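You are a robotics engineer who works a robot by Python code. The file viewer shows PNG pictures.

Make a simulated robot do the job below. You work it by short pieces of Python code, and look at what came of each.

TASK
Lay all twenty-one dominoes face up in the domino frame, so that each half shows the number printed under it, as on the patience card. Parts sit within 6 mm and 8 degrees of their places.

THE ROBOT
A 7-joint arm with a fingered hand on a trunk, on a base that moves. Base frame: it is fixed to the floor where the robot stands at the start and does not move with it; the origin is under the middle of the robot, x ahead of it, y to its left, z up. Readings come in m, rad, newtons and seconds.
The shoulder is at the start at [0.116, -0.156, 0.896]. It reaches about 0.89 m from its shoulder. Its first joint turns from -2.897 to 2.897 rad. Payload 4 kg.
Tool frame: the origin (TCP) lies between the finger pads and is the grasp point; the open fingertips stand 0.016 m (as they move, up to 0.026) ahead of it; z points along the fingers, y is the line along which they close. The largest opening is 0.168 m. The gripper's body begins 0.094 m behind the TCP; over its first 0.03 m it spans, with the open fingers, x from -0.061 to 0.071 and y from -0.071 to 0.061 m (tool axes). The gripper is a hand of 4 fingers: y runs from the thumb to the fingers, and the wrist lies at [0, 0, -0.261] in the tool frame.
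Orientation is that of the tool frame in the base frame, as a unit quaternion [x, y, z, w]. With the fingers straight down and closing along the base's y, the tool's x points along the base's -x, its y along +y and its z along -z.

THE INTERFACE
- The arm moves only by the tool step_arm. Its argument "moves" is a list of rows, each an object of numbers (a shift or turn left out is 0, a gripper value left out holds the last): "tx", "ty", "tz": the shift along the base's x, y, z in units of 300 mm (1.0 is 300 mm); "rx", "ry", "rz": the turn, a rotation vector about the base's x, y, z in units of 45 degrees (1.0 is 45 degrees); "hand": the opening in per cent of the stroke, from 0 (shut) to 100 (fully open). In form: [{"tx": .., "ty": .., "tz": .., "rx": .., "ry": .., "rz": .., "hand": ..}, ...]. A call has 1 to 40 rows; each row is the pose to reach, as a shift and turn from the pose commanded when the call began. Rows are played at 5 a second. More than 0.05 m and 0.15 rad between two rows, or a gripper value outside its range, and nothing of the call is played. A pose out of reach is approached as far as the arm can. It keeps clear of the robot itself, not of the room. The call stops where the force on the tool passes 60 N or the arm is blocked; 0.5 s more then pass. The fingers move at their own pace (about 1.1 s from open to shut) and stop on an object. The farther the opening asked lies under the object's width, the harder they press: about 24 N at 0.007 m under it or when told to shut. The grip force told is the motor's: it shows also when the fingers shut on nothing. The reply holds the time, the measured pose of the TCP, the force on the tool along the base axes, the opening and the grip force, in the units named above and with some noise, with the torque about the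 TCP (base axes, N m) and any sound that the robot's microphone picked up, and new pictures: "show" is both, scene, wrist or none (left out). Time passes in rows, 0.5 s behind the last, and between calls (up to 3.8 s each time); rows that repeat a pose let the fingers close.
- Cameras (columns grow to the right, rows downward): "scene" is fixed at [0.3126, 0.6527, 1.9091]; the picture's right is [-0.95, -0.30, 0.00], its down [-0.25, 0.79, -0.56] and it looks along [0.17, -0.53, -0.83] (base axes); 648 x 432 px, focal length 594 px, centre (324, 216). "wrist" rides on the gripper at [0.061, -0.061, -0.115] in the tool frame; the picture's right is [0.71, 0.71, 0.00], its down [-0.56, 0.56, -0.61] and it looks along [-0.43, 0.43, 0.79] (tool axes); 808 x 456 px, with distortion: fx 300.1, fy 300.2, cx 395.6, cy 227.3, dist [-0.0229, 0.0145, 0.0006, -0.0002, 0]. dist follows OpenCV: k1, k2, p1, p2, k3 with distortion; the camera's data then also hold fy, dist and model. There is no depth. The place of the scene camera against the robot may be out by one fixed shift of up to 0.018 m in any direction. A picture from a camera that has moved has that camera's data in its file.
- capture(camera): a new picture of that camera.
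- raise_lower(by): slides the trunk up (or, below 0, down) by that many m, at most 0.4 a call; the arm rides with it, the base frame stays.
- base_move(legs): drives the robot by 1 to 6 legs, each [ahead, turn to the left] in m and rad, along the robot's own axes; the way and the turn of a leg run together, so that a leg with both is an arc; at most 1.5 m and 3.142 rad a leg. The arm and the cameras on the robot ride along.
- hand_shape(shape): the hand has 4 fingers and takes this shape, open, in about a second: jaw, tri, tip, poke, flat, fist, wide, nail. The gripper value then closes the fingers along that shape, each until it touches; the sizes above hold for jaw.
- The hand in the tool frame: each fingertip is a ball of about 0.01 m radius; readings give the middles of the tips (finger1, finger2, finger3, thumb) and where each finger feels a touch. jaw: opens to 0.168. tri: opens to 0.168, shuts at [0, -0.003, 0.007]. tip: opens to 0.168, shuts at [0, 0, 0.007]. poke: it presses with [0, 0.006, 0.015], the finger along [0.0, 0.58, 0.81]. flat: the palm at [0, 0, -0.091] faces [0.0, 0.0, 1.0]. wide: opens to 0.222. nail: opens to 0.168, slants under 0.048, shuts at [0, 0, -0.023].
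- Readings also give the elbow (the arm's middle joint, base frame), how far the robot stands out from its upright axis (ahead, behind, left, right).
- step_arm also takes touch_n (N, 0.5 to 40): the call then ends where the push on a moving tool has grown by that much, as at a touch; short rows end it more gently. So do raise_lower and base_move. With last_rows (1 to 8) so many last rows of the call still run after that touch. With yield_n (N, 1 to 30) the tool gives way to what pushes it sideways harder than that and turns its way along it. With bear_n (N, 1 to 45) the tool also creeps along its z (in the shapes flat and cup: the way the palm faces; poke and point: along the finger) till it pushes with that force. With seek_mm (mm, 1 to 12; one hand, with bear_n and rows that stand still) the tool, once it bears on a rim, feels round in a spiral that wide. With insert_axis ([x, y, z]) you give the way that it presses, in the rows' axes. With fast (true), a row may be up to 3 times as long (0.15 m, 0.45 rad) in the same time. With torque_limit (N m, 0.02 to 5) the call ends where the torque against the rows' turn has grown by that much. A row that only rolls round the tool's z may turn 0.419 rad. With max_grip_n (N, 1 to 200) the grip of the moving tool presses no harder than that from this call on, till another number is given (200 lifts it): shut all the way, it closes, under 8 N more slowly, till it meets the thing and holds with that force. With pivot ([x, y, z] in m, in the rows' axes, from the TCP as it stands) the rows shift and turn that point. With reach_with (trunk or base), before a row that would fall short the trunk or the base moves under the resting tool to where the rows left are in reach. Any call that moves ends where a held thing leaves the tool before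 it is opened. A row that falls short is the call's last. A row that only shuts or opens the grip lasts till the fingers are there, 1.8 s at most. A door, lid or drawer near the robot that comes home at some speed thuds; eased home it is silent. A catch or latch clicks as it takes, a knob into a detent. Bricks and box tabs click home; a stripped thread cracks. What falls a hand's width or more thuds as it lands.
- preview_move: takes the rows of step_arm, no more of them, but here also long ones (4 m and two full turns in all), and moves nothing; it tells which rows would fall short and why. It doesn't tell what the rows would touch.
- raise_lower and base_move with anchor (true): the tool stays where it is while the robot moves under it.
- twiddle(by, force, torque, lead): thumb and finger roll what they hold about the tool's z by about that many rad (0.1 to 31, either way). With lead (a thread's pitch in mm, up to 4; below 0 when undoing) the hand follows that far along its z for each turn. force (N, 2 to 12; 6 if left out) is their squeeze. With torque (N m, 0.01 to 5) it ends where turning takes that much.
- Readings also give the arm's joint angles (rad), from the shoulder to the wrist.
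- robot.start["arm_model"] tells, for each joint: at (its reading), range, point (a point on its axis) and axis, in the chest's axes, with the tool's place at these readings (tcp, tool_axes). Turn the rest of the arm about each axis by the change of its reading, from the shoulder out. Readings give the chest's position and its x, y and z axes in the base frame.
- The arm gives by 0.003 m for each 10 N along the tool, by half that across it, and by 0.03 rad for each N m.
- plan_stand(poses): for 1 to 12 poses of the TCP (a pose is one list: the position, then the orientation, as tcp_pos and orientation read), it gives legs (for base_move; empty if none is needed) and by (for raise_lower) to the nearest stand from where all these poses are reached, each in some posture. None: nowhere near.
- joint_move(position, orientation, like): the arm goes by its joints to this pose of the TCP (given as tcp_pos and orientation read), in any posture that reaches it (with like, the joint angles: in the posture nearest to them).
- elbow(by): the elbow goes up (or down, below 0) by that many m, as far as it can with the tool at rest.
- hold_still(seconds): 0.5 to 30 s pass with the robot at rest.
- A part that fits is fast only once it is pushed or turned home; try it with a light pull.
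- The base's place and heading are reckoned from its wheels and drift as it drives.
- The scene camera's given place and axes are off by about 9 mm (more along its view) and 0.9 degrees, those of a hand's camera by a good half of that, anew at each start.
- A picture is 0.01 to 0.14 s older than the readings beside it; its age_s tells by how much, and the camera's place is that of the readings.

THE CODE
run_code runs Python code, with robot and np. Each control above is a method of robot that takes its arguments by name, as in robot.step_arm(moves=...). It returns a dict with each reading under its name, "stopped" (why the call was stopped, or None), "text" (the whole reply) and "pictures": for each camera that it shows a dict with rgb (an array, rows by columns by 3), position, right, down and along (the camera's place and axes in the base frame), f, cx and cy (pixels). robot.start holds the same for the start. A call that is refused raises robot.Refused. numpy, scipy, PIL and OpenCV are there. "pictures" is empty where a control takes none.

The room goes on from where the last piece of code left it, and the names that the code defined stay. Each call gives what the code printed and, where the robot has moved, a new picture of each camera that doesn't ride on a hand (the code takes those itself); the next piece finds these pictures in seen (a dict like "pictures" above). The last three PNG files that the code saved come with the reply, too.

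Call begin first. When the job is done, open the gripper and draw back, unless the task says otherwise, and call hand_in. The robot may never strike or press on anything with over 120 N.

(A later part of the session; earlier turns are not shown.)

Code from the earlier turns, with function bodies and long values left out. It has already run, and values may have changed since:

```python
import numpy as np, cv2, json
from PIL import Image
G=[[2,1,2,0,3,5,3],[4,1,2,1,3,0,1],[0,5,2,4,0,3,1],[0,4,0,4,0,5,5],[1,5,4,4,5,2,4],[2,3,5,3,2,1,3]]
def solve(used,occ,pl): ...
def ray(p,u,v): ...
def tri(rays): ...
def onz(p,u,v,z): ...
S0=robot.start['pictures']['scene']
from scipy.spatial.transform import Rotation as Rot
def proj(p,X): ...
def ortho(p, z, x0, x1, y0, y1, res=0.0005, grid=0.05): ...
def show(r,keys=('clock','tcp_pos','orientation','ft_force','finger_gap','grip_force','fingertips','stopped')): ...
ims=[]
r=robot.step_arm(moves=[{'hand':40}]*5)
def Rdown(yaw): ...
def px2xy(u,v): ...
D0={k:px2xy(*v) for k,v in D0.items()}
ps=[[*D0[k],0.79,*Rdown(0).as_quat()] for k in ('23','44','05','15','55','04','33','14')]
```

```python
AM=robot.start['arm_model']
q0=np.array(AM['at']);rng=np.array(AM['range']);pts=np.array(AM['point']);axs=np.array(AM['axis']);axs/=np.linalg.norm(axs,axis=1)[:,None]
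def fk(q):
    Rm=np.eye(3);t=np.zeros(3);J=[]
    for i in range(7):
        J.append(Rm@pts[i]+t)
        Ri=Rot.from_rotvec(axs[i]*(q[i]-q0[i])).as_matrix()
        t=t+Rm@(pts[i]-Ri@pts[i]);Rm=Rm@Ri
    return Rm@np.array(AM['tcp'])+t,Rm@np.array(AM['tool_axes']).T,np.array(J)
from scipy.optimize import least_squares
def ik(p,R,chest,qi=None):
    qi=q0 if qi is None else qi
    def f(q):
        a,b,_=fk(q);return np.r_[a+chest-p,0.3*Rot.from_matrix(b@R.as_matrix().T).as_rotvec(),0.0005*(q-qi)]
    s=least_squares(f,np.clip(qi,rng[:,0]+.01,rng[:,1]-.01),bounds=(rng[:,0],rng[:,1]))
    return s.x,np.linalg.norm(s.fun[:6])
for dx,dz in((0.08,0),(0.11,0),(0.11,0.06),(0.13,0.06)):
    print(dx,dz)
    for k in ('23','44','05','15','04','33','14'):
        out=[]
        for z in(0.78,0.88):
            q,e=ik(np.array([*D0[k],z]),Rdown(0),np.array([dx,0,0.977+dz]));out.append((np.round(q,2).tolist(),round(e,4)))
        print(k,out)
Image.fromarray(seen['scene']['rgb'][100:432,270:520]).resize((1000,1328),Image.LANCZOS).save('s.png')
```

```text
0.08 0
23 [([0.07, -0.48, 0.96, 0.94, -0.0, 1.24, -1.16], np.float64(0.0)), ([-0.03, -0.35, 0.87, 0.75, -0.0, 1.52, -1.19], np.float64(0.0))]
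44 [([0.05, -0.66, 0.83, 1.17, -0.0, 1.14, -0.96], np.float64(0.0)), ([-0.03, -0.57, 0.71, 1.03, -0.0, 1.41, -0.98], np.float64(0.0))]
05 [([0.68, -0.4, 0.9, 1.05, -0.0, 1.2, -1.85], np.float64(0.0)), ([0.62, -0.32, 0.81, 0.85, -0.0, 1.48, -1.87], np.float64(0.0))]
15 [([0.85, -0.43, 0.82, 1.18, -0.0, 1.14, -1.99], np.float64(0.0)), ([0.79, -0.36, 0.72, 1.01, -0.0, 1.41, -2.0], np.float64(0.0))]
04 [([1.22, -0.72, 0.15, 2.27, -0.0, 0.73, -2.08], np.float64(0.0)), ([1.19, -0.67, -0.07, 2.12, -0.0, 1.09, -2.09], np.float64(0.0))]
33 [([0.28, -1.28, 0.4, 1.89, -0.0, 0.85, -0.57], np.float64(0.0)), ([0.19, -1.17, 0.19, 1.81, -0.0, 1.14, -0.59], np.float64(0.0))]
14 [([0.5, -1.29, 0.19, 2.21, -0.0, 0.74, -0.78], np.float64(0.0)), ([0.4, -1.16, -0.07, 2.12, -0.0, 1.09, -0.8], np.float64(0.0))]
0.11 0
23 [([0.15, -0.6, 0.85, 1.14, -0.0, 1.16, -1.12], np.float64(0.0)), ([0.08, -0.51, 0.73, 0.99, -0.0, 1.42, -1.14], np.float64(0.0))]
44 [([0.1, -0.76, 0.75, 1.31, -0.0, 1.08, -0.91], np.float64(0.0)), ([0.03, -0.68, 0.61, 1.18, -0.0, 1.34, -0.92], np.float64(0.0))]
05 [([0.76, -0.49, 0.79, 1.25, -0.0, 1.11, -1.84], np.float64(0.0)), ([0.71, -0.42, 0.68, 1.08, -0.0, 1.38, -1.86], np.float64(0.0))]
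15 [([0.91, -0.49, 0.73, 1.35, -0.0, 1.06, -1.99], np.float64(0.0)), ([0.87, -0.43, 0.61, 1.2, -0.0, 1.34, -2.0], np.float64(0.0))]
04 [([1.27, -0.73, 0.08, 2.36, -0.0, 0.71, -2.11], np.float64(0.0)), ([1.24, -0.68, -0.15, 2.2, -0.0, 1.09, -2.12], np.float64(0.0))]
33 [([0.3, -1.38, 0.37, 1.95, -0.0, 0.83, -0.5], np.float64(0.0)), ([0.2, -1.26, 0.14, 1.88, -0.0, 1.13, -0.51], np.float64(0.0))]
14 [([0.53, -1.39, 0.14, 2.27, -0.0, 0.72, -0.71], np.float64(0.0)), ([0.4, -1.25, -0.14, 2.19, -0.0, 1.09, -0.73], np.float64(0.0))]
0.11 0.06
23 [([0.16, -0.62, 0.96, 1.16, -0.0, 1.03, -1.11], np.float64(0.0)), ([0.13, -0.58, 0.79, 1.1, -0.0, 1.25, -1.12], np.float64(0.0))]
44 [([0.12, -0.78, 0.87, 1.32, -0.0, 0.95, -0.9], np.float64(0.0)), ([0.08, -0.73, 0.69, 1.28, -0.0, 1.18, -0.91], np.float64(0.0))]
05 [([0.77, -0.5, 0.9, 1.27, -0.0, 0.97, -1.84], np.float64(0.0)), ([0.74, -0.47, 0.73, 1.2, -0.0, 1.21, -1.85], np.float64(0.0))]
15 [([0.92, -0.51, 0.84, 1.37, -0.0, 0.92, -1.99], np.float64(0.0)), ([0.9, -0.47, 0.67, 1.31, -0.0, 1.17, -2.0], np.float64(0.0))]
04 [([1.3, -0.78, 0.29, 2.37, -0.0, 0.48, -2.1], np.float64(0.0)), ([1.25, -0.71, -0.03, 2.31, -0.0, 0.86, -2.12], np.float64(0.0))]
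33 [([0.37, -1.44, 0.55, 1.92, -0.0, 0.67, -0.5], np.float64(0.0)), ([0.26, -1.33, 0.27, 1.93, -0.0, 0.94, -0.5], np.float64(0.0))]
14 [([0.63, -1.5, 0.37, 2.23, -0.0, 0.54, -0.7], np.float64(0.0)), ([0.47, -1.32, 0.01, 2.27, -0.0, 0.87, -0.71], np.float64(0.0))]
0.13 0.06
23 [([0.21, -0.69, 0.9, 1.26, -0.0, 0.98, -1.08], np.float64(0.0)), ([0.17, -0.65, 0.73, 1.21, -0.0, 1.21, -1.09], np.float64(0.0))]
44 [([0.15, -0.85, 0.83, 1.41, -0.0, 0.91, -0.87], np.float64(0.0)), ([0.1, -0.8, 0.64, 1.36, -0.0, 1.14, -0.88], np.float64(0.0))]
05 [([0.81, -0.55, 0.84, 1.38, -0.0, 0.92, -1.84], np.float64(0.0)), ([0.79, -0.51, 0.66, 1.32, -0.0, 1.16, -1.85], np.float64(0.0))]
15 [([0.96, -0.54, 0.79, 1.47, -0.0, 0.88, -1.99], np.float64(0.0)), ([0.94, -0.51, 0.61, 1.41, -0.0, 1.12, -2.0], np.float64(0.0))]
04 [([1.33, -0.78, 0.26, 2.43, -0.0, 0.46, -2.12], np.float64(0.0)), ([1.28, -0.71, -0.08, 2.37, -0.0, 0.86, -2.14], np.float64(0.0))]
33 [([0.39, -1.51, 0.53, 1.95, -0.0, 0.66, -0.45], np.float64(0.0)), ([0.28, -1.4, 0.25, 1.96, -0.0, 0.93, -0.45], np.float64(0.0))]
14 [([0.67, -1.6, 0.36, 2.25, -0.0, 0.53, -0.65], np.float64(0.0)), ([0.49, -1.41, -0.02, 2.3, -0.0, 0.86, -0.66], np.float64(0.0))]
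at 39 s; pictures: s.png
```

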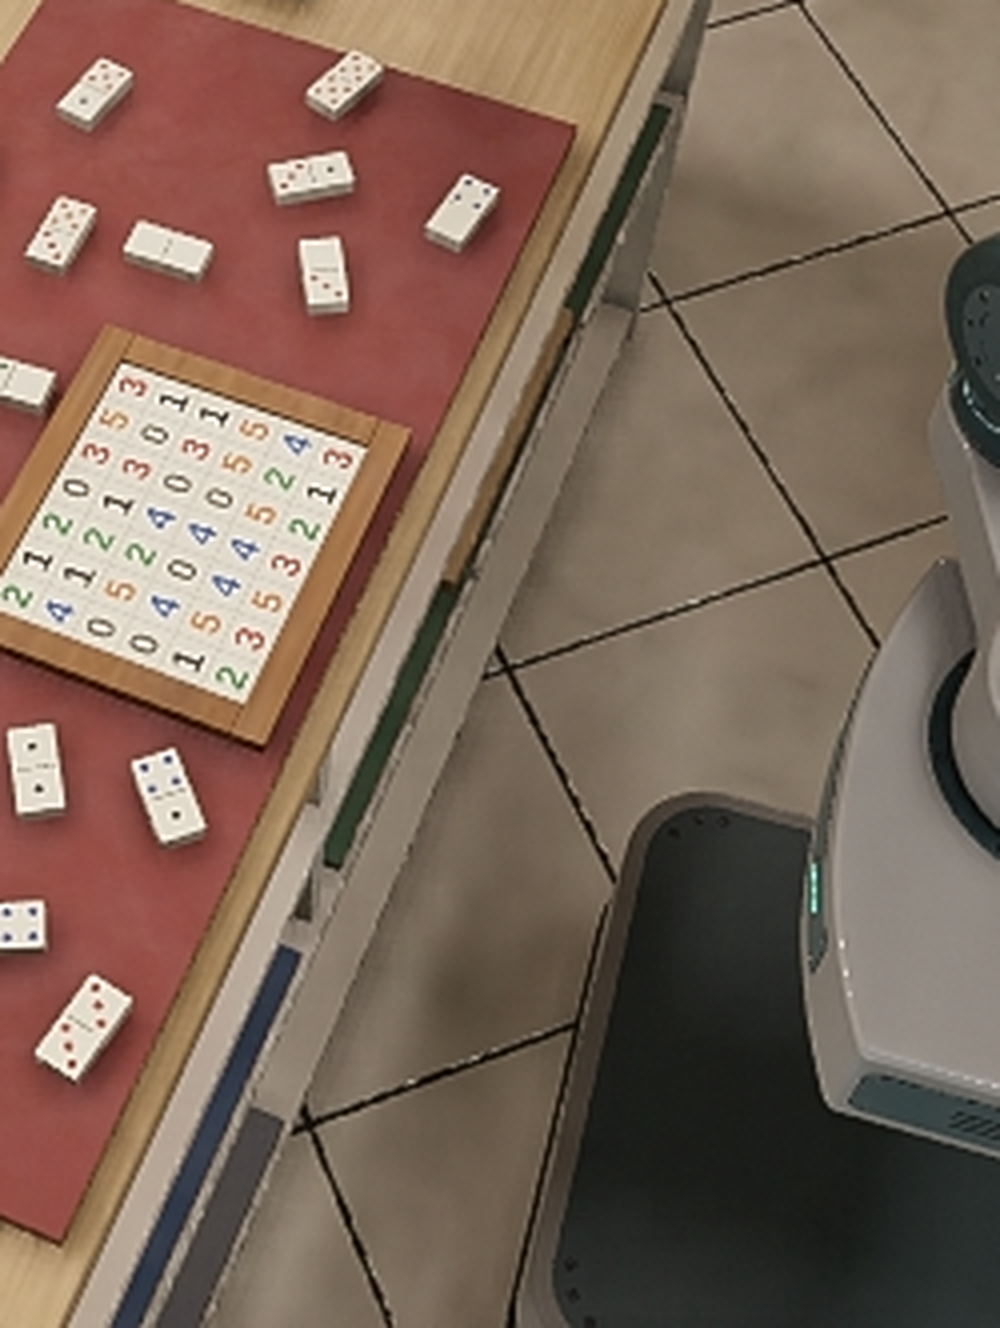

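```python
r=robot.base_move(legs=[[0.09,0]]);print(r['text'])
ST={'r':r,'hand':40}
def cur():
    r=ST['r'];return np.array(r['tcp_pos']),Rot.from_quat(r['orientation'])
def yaw_of(R):
    m=(R*Rot.from_quat([0,1,0,0]).inv()).as_matrix();return np.degrees(np.arctan2(m[1,0],m[0,0]))
def row(dp,rv,hand=None):
    d={'tx':dp[0]/0.3,'ty':dp[1]/0.3,'tz':dp[2]/0.3,'rx':rv[0]/(np.pi/4),'ry':rv[1]/(np.pi/4),'rz':rv[2]/(np.pi/4)}
    d={k:float(v) for k,v in d.items()}
    if hand is not None:d['hand']=float(hand)
    return d
def step(rows,**kw):
    r=robot.step_arm(moves=rows,**kw);ST['r']=r
    if r['stopped']:print('STOPPED',r['stopped'])
    return r
p,R=cur()
rows=[row(np.array([0.50,-0.03,0.95])-p,[0,0,0])]
print(robot.preview_move(moves=rows)['text'])
```

```text
clock: 39.9
tcp_pos: [0.439, -0.3426, 1.0159]
orientation: [0.0, 1.0, 0.0, 0.0]
ft_force: [0.6, 0.5, -0.2]
ft_torque: [0.02, 0.02, 0.05]
finger_gap: 0.0656
grip_force: 0.1
shape: tip
fingertips: [[0.1235, 0.0003, -0.0134], [0.0, 0.0434, 0.007], [-0.1238, 0.0006, -0.0123], [0.0002, -0.0425, 0.0075]]
joint angles: [1.227, -0.431, -0.066, 1.637, -0.508, 1.571, -1.859]
elbow: [0.2191, -0.1678, 1.2376]
trunk travel left (down, up): [-0.46, 0.13]
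robot x, y, heading: [0.0927, -0.0008, -0.004]
stands out: [0.486, 0.255, 0.267, 0.427]
chest position: [0.0904, -0.0008, 0.9754]
chest axes: [[1.0, -0.0024, -0.0003], [0.0024, 1.0, 0.0001], [0.0003, -0.0001, 1.0]]
every row is in reach
fingertips at the last pose, as now bent (base frame): [[0.375, -0.03, 0.963], [0.5, 0.012, 0.943], [0.623, -0.031, 0.963], [0.499, -0.074, 0.943]]
at 40 s; pictures: scene
```

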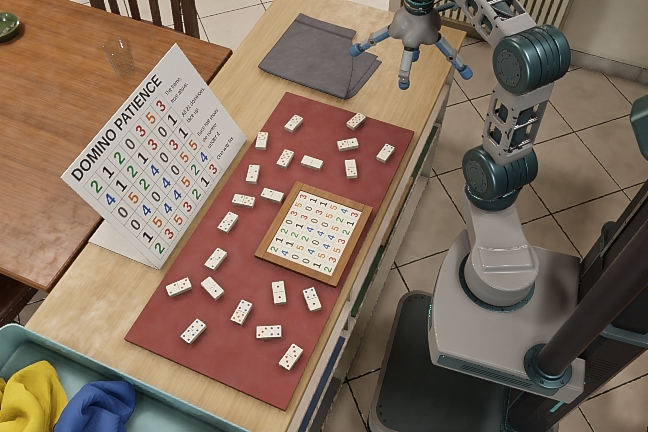

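```python
ST['yaw']=0.0
def cyaw():
    y=yaw_of(cur()[1]); y+=360*round((ST['yaw']-y)/360); return y
def goto(p,yaw=None,hand=None,sl=0.035,sa=0.12,hold=1,tilt=None,**kw):
    p0,R0=cur();y0=cyaw()
    yaw=y0 if yaw is None else yaw
    p=np.array(p,float)
    T0=(R0*Rdown(y0).inv()).as_rotvec()
    T1=np.zeros(3) if tilt is None else np.array(tilt,float)
    n=int(max(1,np.ceil(np.linalg.norm(p-p0)/sl),np.ceil((abs(np.radians(yaw-y0))+np.linalg.norm(T1-T0))/sa)))
    if n+hold>40:
        goto((p+p0)/2,(yaw+y0)/2,hand,sl,sa,0,tilt=(T0+T1)/2)
        return goto(p,yaw,hand,sl,sa,hold,tilt=tilt,**kw)
    rows=[]
    for i in list(range(1,n+1))+[n]*hold:
        s=i/n
        Ri=Rot.from_rotvec(T0+(T1-T0)*s)*Rdown(y0+(yaw-y0)*s)
        rows.append(row((p-p0)*s,(Ri*R0.inv()).as_rotvec(),hand))
    r=step(rows,**kw);ST['yaw']=yaw
    if hand is not None:ST['hand']=hand
    return r
def snap():
    r=robot.hold_still(seconds=0.5);ST['r']=r
    w=robot.capture(camera='wrist')['pictures']['wrist']
    w['tcp']=np.array(r['tcp_pos']);w['q']=np.array(r['orientation']);w['j']=r['joint angles'];w['tips']=r['fingertips']
    return w
def save(im,name,s=1):
    if s!=1: im=cv2.resize(im,None,fx=s,fy=s,interpolation=cv2.INTER_CUBIC)
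    Image.fromarray(im).save(name)
r=goto([0.55,-0.03,0.92],0,hand=70);print(r['text'])
CAL=[snap()]
save(CAL[-1]['rgb'],'w0.png',2)
r=goto([0.55,-0.03,0.85],-45);print(r['text'])
CAL.append(snap())
save(CAL[-1]['rgb'],'w1.png',2)
```

```text
clock: 42.6
tcp_pos: [0.5516, -0.0305, 0.9189]
orientation: [0.003, 1.0, -0.001, -0.001]
ft_force: [0.9, 0.2, 0.3]
ft_torque: [0.01, -0.01, -0.05]
finger_gap: 0.1189
grip_force: 0.0
shape: tip
fingertips: [[0.1235, 0.0003, -0.0134], [-0.0006, 0.0675, 0.0068], [-0.1238, 0.0006, -0.0123], [0.0001, -0.0679, 0.0071]]
joint angles: [0.721, -1.009, -0.115, 2.023, 0.005, 1.234, -1.286]
elbow: [0.2812, -0.1082, 1.2387]
joints allow a turn about the tool's z of: [4.712, -1.745]
trunk travel left (down, up): [-0.46, 0.13]
robot x, y, heading: [0.0925, -0.0008, -0.004]
stands out: [0.598, 0.255, 0.267, 0.267]
chest position: [0.091, -0.0003, 0.9749]
chest axes: [[1.0, -0.0022, 0.0001], [0.0022, 1.0, 0.0002], [-0.0001, -0.0002, 1.0]]
clock: 44.8
tcp_pos: [0.5468, -0.0309, 0.8512]
orientation: [0.383, 0.924, -0.001, 0.0]
ft_force: [-0.1, 0.1, 0.8]
ft_torque: [0.02, 0.01, 0.06]
finger_gap: 0.1189
grip_force: 0.0
shape: tip
fingertips: [[0.1235, 0.0003, -0.0134], [-0.0006, 0.0675, 0.0068], [-0.1238, 0.0006, -0.0123], [0.0001, -0.0679, 0.0071]]
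joint angles: [0.7, -0.983, -0.051, 2.204, 0.003, 0.99, -0.504]
elbow: [0.2994, -0.0987, 1.2381]
joints allow a turn about the tool's z of: [3.84, -2.443]
trunk travel left (down, up): [-0.46, 0.13]
robot x, y, heading: [0.0925, -0.0008, -0.004]
stands out: [0.561, 0.255, 0.267, 0.267]
chest position: [0.0912, -0.0001, 0.9751]
chest axes: [[1.0, -0.0022, -0.0002], [0.0022, 1.0, 0.0], [0.0002, 0.0, 1.0]]
at 45 s; pictures: scene, w0.png, w1.png
```

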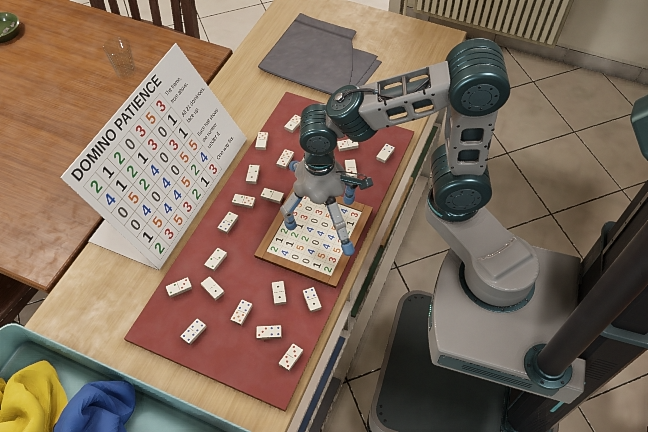

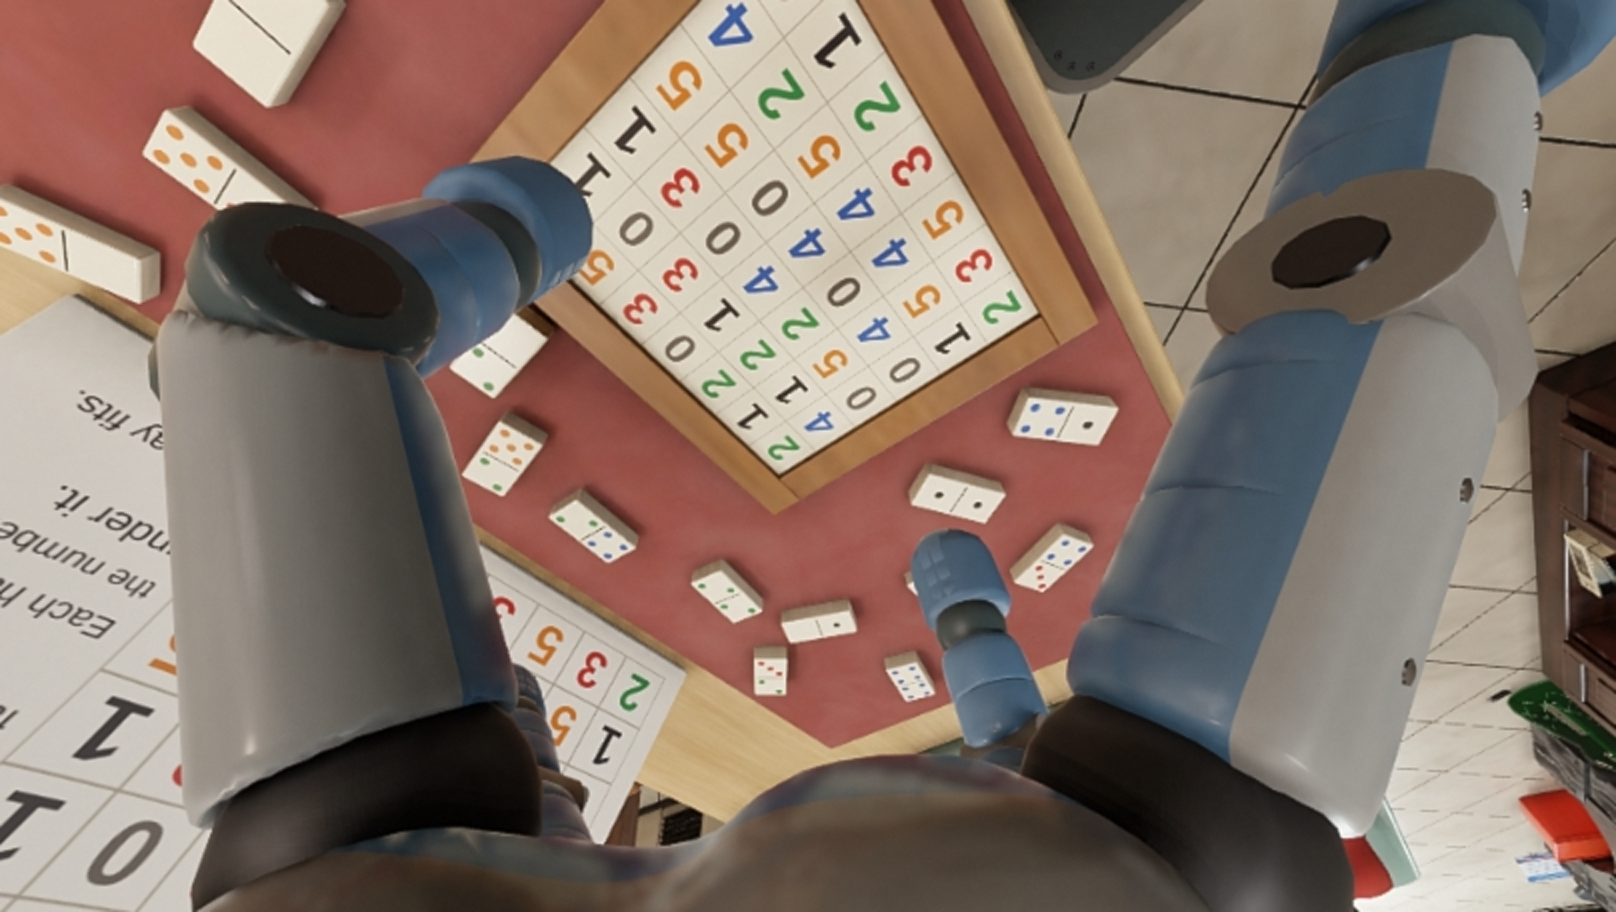

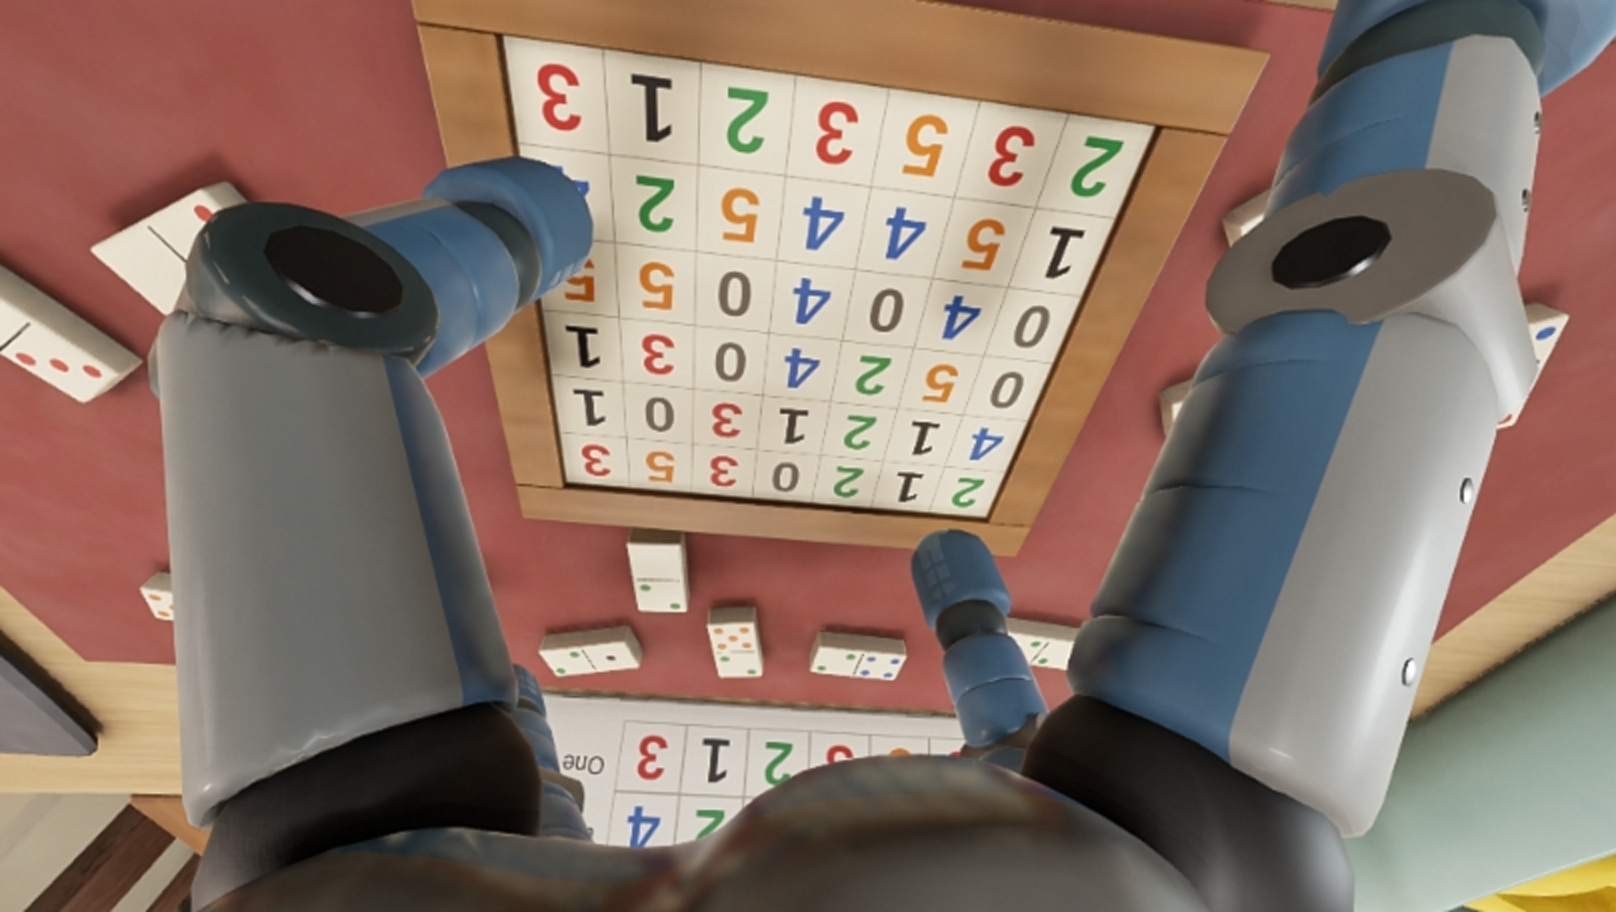

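```python
poses=[([0.55,-0.03,0.81],-45,None),([0.56,-0.03,0.83],0,None),([0.56,-0.03,0.85],45,None),([0.56,-0.03,0.82],85,None),([0.52,-0.03,0.90],-45,None),
([0.55,-0.03,0.83],-90,None),([0.55,-0.03,0.86],-135,None),([0.55,-0.03,0.81],-135,None),([0.55,-0.03,0.83],-180,None),([0.56,-0.03,0.86],-220,None),([0.55,-0.03,0.81],-220,None),
([0.56,0.02,0.88],-135,[0.25,0,0]),([0.57,-0.03,0.88],-45,[0,0.25,0]),([0.56,-0.07,0.87],45,[-0.25,0,0]),([0.55,-0.03,0.86],-6,None)]
for p,y,t in poses:
    if t is not None or True:
        pc,_=cur()
    r=goto(p,y,tilt=t,hold=2)
    CAL.append(snap());print(np.round(CAL[-1]['tcp']-p,4),round(cyaw(),2),CAL[-1]['j'])
import pickle;pickle.dump(CAL,open('cal.pkl','wb'))
save(np.vstack([np.hstack([c['rgb'][::2,::2] for c in CAL[i:i+4]]) for i in (1,5,9,13)]),'w0.png')
```

```text
[-0.0009  0.0002 -0.0013] -44.77 [0.696, -0.977, 0.04, 2.272, 0.002, 0.824, -0.51]
[0.0005 0.001  0.0008] -0.46 [0.744, -1.026, 0.061, 2.161, -0.007, 0.922, -1.276]
[ 0.0019 -0.0002 -0.0018] 45.03 [0.796, -1.093, 0.045, 2.105, 0.0, 0.99, -2.065]
[ 0.     -0.0005  0.0017] 85.06 [0.838, -1.147, 0.12, 2.121, -0.002, 0.902, -2.747]
[-0.0005 -0.0007 -0.0007] -44.92 [0.702, -1.025, -0.22, 2.197, 0.01, 1.166, -0.475]
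[-0.0001  0.0014 -0.0005] -90.16 [0.642, -0.908, -0.024, 2.26, 0.0, 0.909, 0.265]
[ 0.     -0.0004 -0.0003] -135.08 [0.545, -0.759, -0.131, 2.253, -0.003, 1.018, 1.0]
[-0.0003 -0.0003  0.0009] -134.97 [0.532, -0.756, -0.031, 2.347, 0.01, 0.829, 0.998]
[-0.0007  0.0009 -0.0004] -179.89 [0.445, -0.621, -0.11, 2.349, 0.005, 0.904, 1.738]
[0.0006 0.0018 0.0001] -219.88 [0.332, -0.431, -0.169, 2.292, -0.003, 1.018, 2.368]
[-0.0007 -0.0026  0.0007] -219.88 [0.333, -0.424, -0.106, 2.428, -0.003, 0.817, 2.36]
[ 0.0012 -0.0003  0.0014] -136.08 [0.564, -0.614, -0.087, 2.178, -0.459, 0.988, 1.23]
[-0.0004  0.0026 -0.003 ] -45.82 [0.677, -0.843, 0.216, 1.815, -0.222, 1.353, -0.412]
[ 0.0013 -0.0029  0.001 ] 44.03 [0.81, -1.288, 0.082, 2.025, 0.497, 1.1, -2.314]
[-0.0011  0.0004  0.0009] -5.73 [0.935, -1.283, 0.066, 2.037, 0.01, 1.038, -1.134]
at 87 s; pictures: scene, w0.png
```

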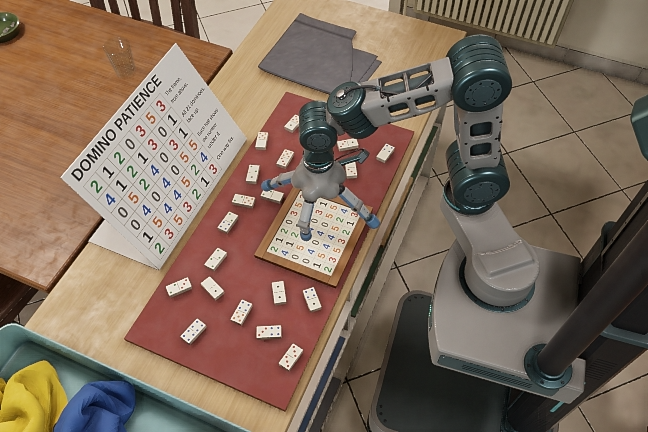

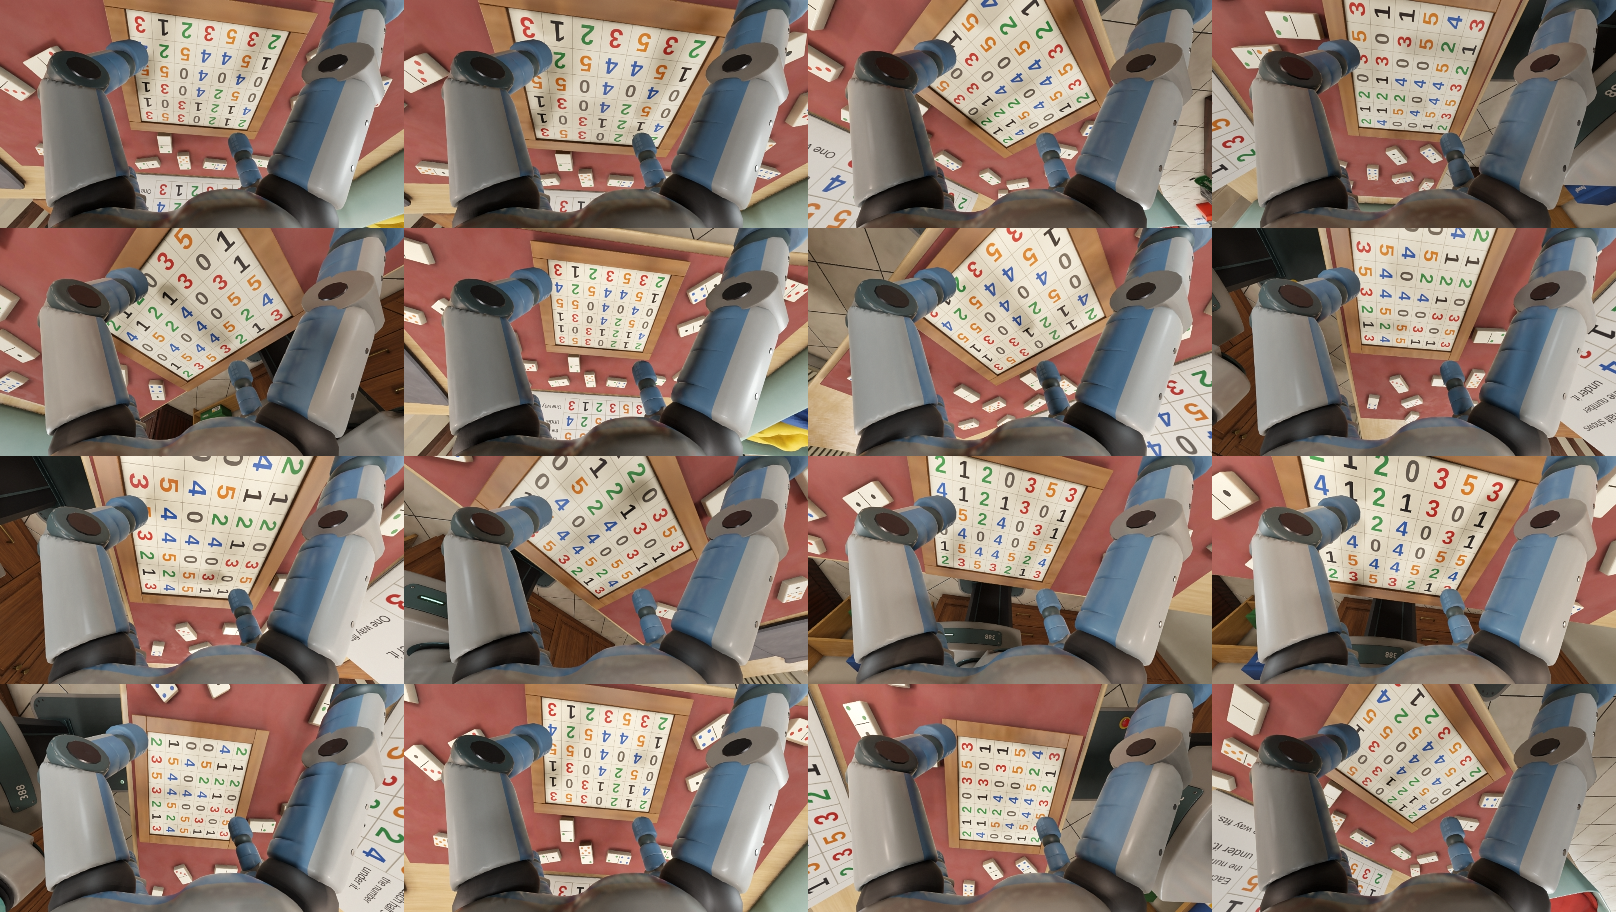

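```python
def camR(p):
    M=np.array([p['right'],p['down'],p['along']]).T
    U,_,Vt=np.linalg.svd(M);return U@Vt
HE=np.zeros(6)
def corr(p,he=None):
    he=HE if he is None else he
    M=camR(p);q=dict(p)
    q['position']=np.array(p['position'])+M@he[:3]
    M2=M@Rot.from_rotvec(he[3:6]).as_matrix()
    q['right'],q['down'],q['along']=M2.T
    return q
# frame: centre cx,cy,z,angle,pitch. frame coords: a = right along columns (approx -y), b = down the rows (approx -x)
FR=np.array([0.547,-0.027,0.772,np.radians(-6),0.026])
def f2w(a,b,h=0,fr=None):
    fr=FR if fr is None else fr
    a=np.asarray(a,float);b=np.asarray(b,float)
    c,s=np.cos(fr[3]),np.sin(fr[3])
    x=fr[0]-b*c+a*s; y=fr[1]-b*s-a*c
    return np.stack([x,y,np.zeros_like(x)+fr[2]+h],-1)
def w2f(P,fr=None):
    fr=FR if fr is None else fr
    c,s=np.cos(fr[3]),np.sin(fr[3]);dx=P[0]-fr[0];dy=P[1]-fr[1]
    return np.array([dx*s-dy*c,-dx*c-dy*s])
def frect(p,h=0,res=0.00025,A=0.12,B=0.105):
    a,b=np.meshgrid(np.arange(-A,A,res),np.arange(-B,B,res))
    uv=proj(p,f2w(a,b,h)).astype(np.float32)
    return cv2.remap(np.ascontiguousarray(p['rgb']),uv[...,0],uv[...,1],cv2.INTER_CUBIC)
ims=[frect(c,res=0.0005) for c in CAL]
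save(np.vstack([np.hstack(ims[i:i+4]) for i in (0,4,8,12)]),'w0.png')
```

```text
at 87 s; pictures: w0.png
```

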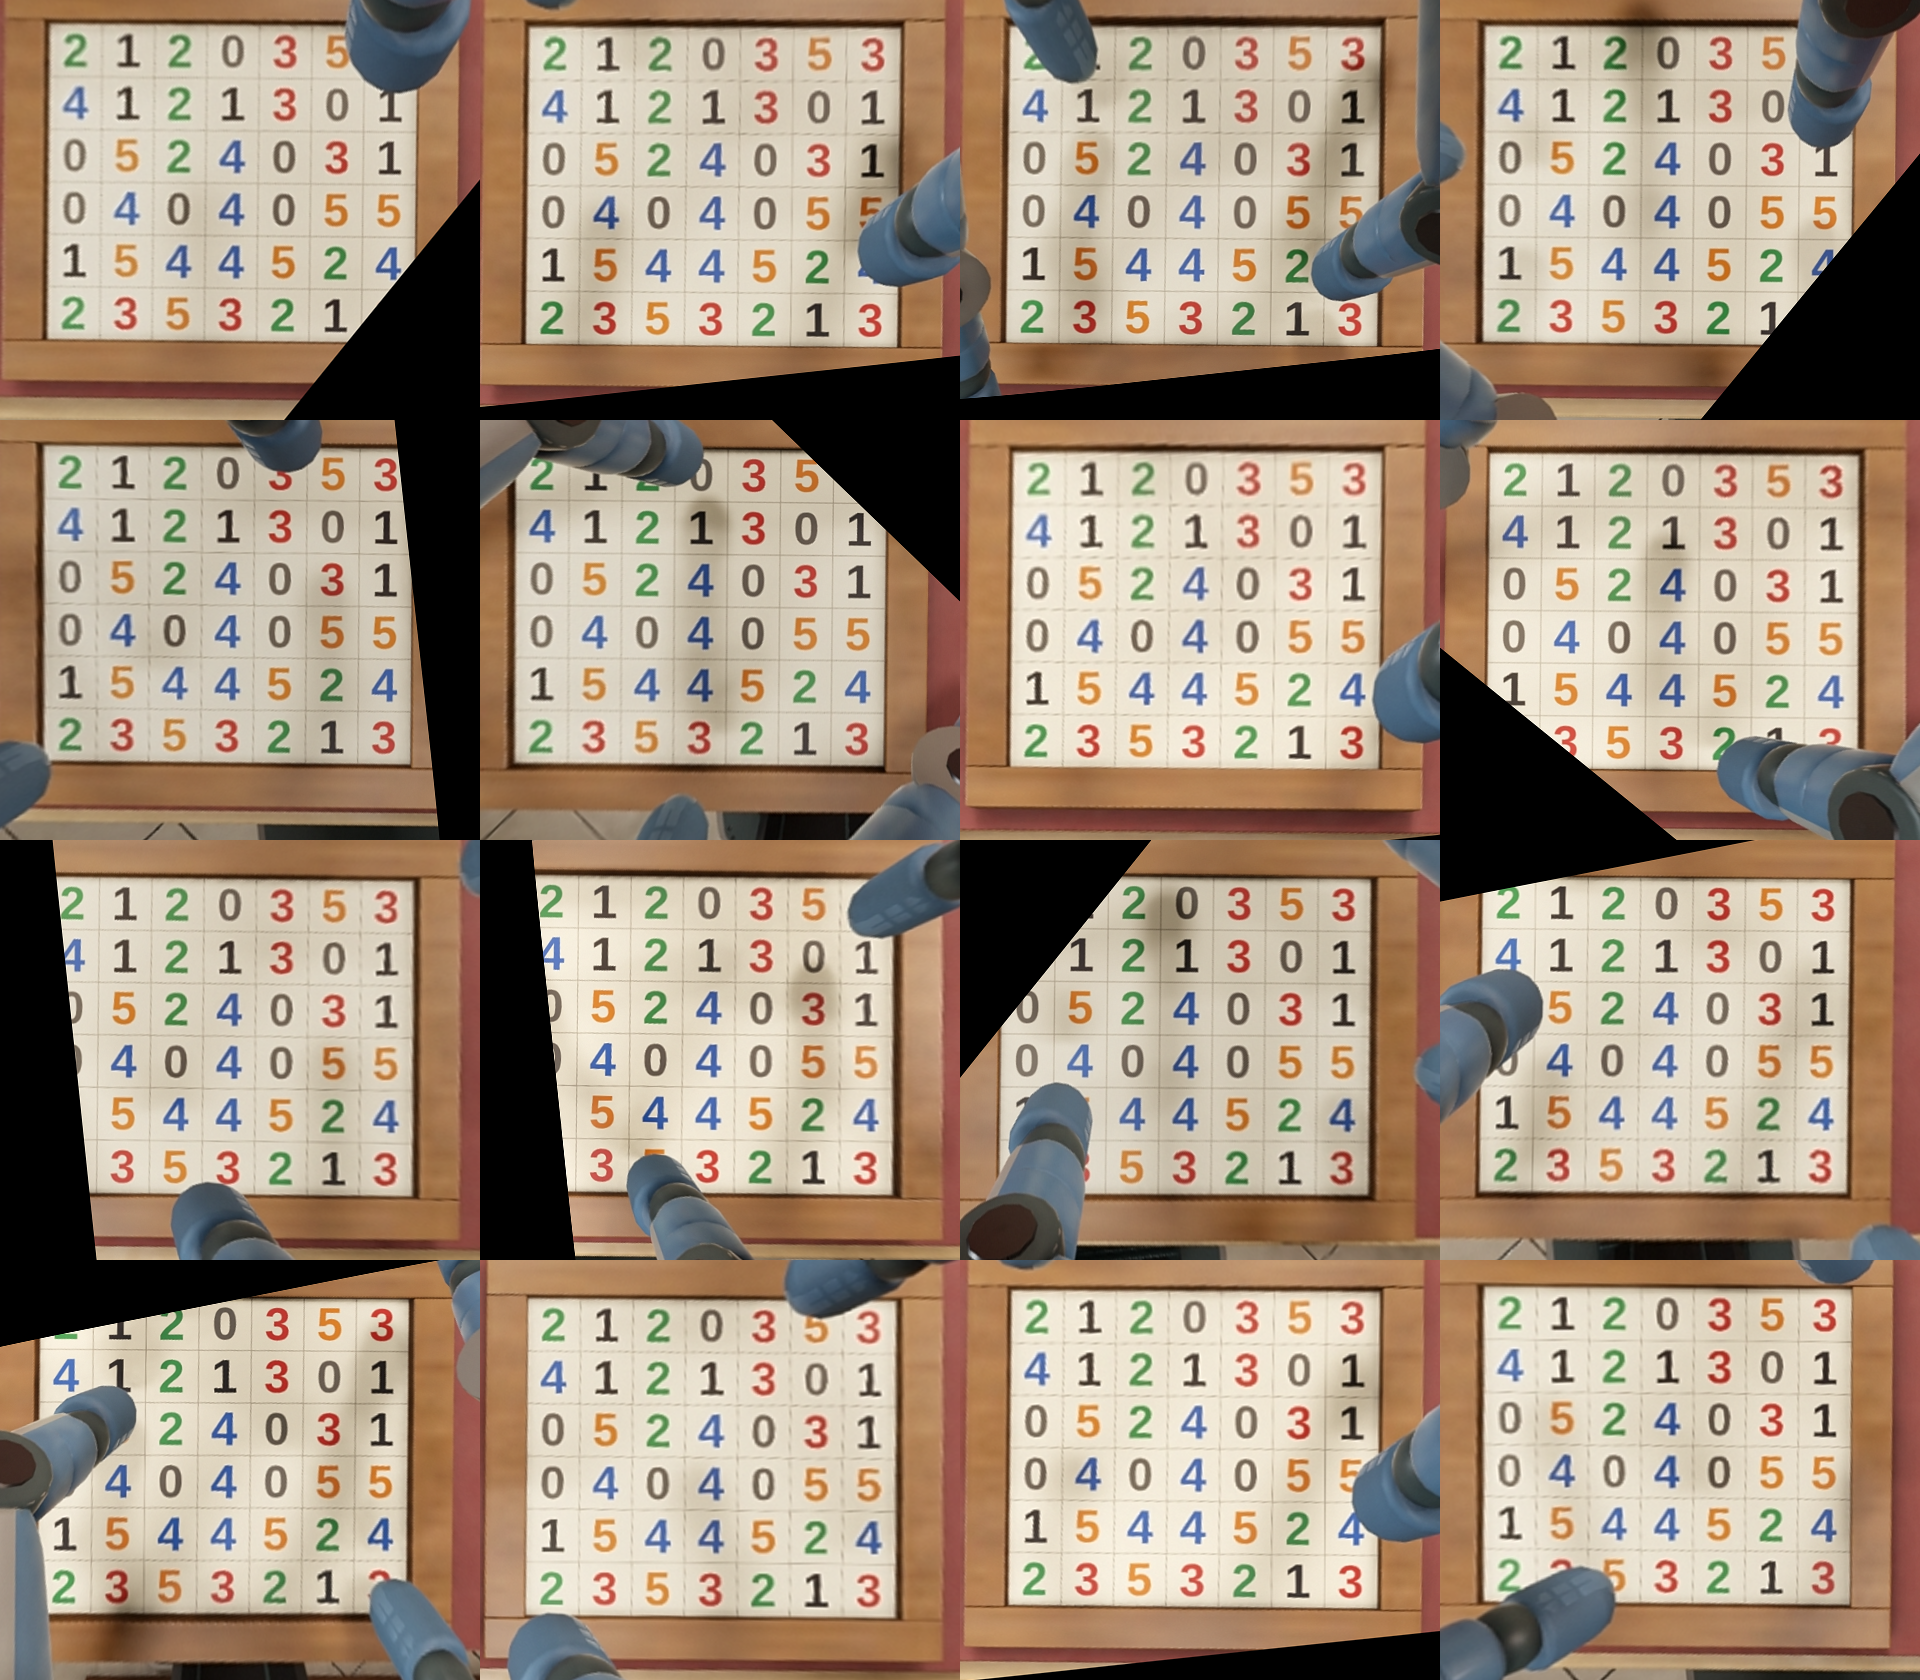

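```python
from scipy import ndimage as ndi
def digits(p,tol=0.011):
    res=0.00025;A=0.12;B=0.105
    im=frect(p,0,res,A,B).astype(np.float32)
    g=im.min(2)
    bg=cv2.morphologyEx(cv2.GaussianBlur(g,(0,0),1.5),cv2.MORPH_CLOSE,cv2.getStructuringElement(cv2.MORPH_ELLIPSE,(35,35)))
    d=1-g/np.maximum(bg,1)
    m=(g<0.68*np.minimum(bg,255))|(bg<80)
    lab,n=ndi.label(cv2.morphologyEx(m.astype(np.uint8),cv2.MORPH_OPEN,np.ones((3,3))))
    out={}
    for i,sl in enumerate(ndi.find_objects(lab)):
        hh=(sl[0].stop-sl[0].start)*res;ww=(sl[1].stop-sl[1].start)*res
        if not(0.0155<hh<0.020 and 0.009<ww<0.0155):continue
        mm=ndi.binary_dilation(lab==i+1,iterations=4)
        if (bg[mm]<90).any():continue
        w=np.clip(d,0,None)*mm
        cy,cx=ndi.center_of_mass(w)
        a,b=cx*res-A,cy*res-B
        c=int(round(a/FR[4]+3));r_=int(round(b/FR[4]+2.5))
        if 0<=c<7 and 0<=r_<6 and abs(a-(c-3)*FR[4])<tol and abs(b-(r_-2.5)*FR[4])<tol:
            out[(r_,c)]=proj(p,f2w(a,b))
    return out
FR=np.array([0.5545,-0.0265,0.772,np.radians(-6.4),0.0263])
OBS=[digits(c) for c in CAL];print([len(o) for o in OBS])
def resid(x,per=False):
    he=x[:6];fr=x[6:11];off=np.vstack([[0,0],x[11:21].reshape(5,2)])
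    out=[]
    for c,o in zip(CAL,OBS):
        k=np.array(list(o.keys()));uv=np.array(list(o.values()))
        dg=np.array([G[i][j] for i,j in k])
        P=f2w((k[:,1]-3)*fr[4]+off[dg,0],(k[:,0]-2.5)*fr[4]+off[dg,1],0,fr)
        out.append((proj(corr(c,he),P)-uv))
    return out if per else np.concatenate(out).ravel()
x0=np.r_[np.zeros(6),FR,np.zeros(10)]
s=least_squares(resid,x0,loss='soft_l1',f_scale=0.5,x_scale=0.001)
print(np.round(s.x,5),np.degrees(s.x[9]))
for e in resid(s.x,True):print(np.round(e.mean(0),2),np.round(e.std(0),2))
```

```text
[38, 40, 38, 36, 39, 36, 41, 36, 36, 34, 34, 39, 35, 40, 39, 40, 38]
[ 9.0000e-05 -2.0900e-03 -7.0000e-04 -7.3900e-03  1.0960e-02  7.2300e-03
  5.5788e-01 -2.1510e-02  7.7292e-01 -1.1488e-01  2.6240e-02  2.3000e-04
  9.6000e-04  5.0000e-05  5.8000e-04  7.8000e-04  2.4000e-04  9.0000e-04
  3.5000e-04 -8.0000e-05 -5.0000e-05] -6.58211225588929
[ 0.46 -0.21] [0.24 0.17]
[-0.35 -0.6 ] [0.41 0.33]
[ 0.76 -0.78] [0.3  0.29]
[-1.07 -0.58] [0.2  0.17]
[-0.22  1.84] [0.18 0.35]
[2.3  0.24] [0.48 0.2 ]
[0.37 1.07] [0.22 0.29]
[-0.26  0.29] [0.2  0.16]
[0.14 0.72] [0.19 0.14]
[-0.22  1.83] [0.25 0.53]
[-0.07  0.63] [0.18 0.28]
[-1.83 -1.29] [0.68 0.68]
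[-0.01 -0.96] [0.82 0.81]
[ 0.83 -0.87] [0.13 0.13]
[-0.12  0.04] [0.14 0.17]
[-0.64  0.62] [0.25 0.21]
[ 0.3  -0.59] [0.18 0.13]
at 87 s; pictures: none, as the robot has not moved
```

```python
XS=s.x.copy();HE=XS[:6].copy();FR=XS[6:11].copy();OFF=np.vstack([[0,0],XS[11:21].reshape(5,2)])
def cellP(o):
    k=np.array(list(o.keys()));uv=np.array(list(o.values()));dg=np.array([G[i][j] for i,j in k])
    return f2w((k[:,1]-3)*FR[4]+OFF[dg,0],(k[:,0]-2.5)*FR[4]+OFF[dg,1]),uv
def perturb(p,d,piv):
    q=dict(p);Rm=Rot.from_rotvec(d[3:]).as_matrix()
    q['position']=piv+Rm@(np.array(p['position'])-piv)+d[:3]
    for k in('right','down','along'):q[k]=Rm@np.array(p[k])
    return q
for c,o in zip(CAL,OBS):
    P,uv=cellP(o);cc=corr(c)
    s2=least_squares(lambda d:(proj(perturb(cc,d,c['tcp']),P)-uv).ravel(),np.zeros(6),x_scale=0.001,loss='soft_l1',f_scale=0.3)
    Rt=Rot.from_quat(c['q']).as_matrix()
    print(np.round(s2.x[:3]*1000,2),np.round(np.degrees(s2.x[3:]),2),round(s2.fun.std(),2),'cam in tool',np.round(Rt.T@(np.array(c['position'])-c['tcp']),4),round(yaw_of(Rot.from_quat(c['q']))))
```

```text
[-0.54  1.28  0.94] [-0.5   0.03 -0.05] 0.1 cam in tool [ 0.0616 -0.0598 -0.115 ] 0
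[ 0.4   0.26 -1.12] [-0.29  0.21 -0.06] 0.12 cam in tool [ 0.0625 -0.0599 -0.1166] -45
[-0.05  0.72 -0.49] [-0.32  0.21  0.  ] 0.18 cam in tool [ 0.0615 -0.0596 -0.116 ] -45
[ 0.09 -0.41  0.09] [-0.33 -0.08 -0.05] 0.1 cam in tool [ 0.0604 -0.058  -0.1153] 0
[-0.21  1.2   0.89] [-0.18 -0.25 -0.12] 0.12 cam in tool [ 0.062  -0.0598 -0.1159] 45
[-1.51 -0.98  0.29] [ 0.08 -0.39 -0.05] 0.11 cam in tool [ 0.058  -0.0605 -0.1152] 85
[1.34 0.9  0.06] [-0.21  0.14 -0.11] 0.11 cam in tool [ 0.0639 -0.0611 -0.1155] -45
[ 0.29 -0.09  0.13] [-0.1   0.27 -0.1 ] 0.13 cam in tool [ 0.0621 -0.0608 -0.1166] -90
[ 0.41 -0.46  0.78] [0.14 0.2  0.  ] 0.11 cam in tool [ 0.0614 -0.0621 -0.1159] -135
[ 0.08 -1.11  0.42] [0.18 0.25 0.01] 0.16 cam in tool [ 0.0619 -0.0624 -0.1158] -135
[-0.27 -0.54  0.07] [ 0.25  0.03 -0.05] 0.13 cam in tool [ 0.0609 -0.0612 -0.1167] -180
[1.05 0.84 1.24] [ 0.33 -0.17 -0.02] 0.11 cam in tool [ 0.0603 -0.0588 -0.115 ] 140
[ 0.78 -0.06  0.8 ] [ 0.18 -0.31 -0.1 ] 0.53 cam in tool [ 0.0586 -0.0599 -0.1149] 140
[ 0.93  0.02 -0.34] [0.28 0.11 0.03] 0.1 cam in tool [ 0.0609 -0.0626 -0.1151] -136
[0.2  0.55 0.12] [-0.32  0.09  0.04] 0.12 cam in tool [ 0.0617 -0.0611 -0.1169] -46
[0.18 0.8  0.72] [-0.25 -0.22  0.02] 0.2 cam in tool [ 0.0612 -0.0583 -0.1161] 44
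[-0.29  0.56 -0.13] [-0.36  0.09 -0.08] 0.09 cam in tool [ 0.0614 -0.0591 -0.1155] -6
at 87 s; pictures: none, as the robot has not moved
```

```python
REP=[]
for i in range(6):
    c=snap();REP.append(c);o=digits(corr(c));P,uv=cellP(o);cc=corr(c)
    e=proj(cc,P)-uv
    print(c['tcp'],c['q'],c['position'],c['along'],c['right'],np.round(uv.mean(0),2),len(o),np.round(e.mean(0),2),c['j'])
print(robot.capture(camera='wrist')['text'], robot.capture(camera='wrist')['taken'])
```

```text
[ 0.5489 -0.0296  0.8609] [ 0.05   0.999 -0.002  0.001] [ 0.4817 -0.0818  0.9765] [ 0.4778  0.3852 -0.7894] [-0.6338  0.7735 -0.0061] [399.22 160.82] 38 [ 0.29 -0.55] [0.935, -1.283, 0.066, 2.037, 0.01, 1.038, -1.134]
[ 0.5489 -0.0296  0.8609] [ 0.05   0.999 -0.002  0.001] [ 0.4817 -0.0818  0.9765] [ 0.4779  0.3852 -0.7894] [-0.6337  0.7736 -0.0062] [399.24 160.82] 38 [ 0.31 -0.57] [0.935, -1.283, 0.066, 2.037, 0.01, 1.038, -1.134]
[ 0.5489 -0.0296  0.8609] [ 0.05   0.999 -0.002  0.001] [ 0.4817 -0.0818  0.9765] [ 0.4779  0.3852 -0.7894] [-0.6337  0.7735 -0.0062] [399.23 160.81] 38 [ 0.31 -0.56] [0.935, -1.283, 0.066, 2.037, 0.01, 1.038, -1.134]
[ 0.5489 -0.0296  0.8609] [ 0.05   0.999 -0.002  0.001] [ 0.4817 -0.0818  0.9765] [ 0.4779  0.3852 -0.7894] [-0.6337  0.7735 -0.0062] [399.23 160.83] 38 [ 0.31 -0.56] [0.935, -1.283, 0.066, 2.037, 0.01, 1.038, -1.134]
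[ 0.5489 -0.0296  0.8609] [ 0.05   0.999 -0.002  0.001] [ 0.4817 -0.0818  0.9765] [ 0.4779  0.3852 -0.7894] [-0.6337  0.7735 -0.0062] [399.23 160.82] 38 [ 0.31 -0.56] [0.935, -1.283, 0.066, 2.037, 0.01, 1.038, -1.134]
[ 0.5489 -0.0296  0.8609] [ 0.05   0.999 -0.002  0.001] [ 0.4817 -0.0818  0.9765] [ 0.4778  0.3852 -0.7894] [-0.6337  0.7735 -0.0062] [399.23 160.82] 38 [ 0.31 -0.55] [0.935, -1.283, 0.066, 2.037, 0.01, 1.038, -1.134]
taken
at 90 s; pictures: scene
```

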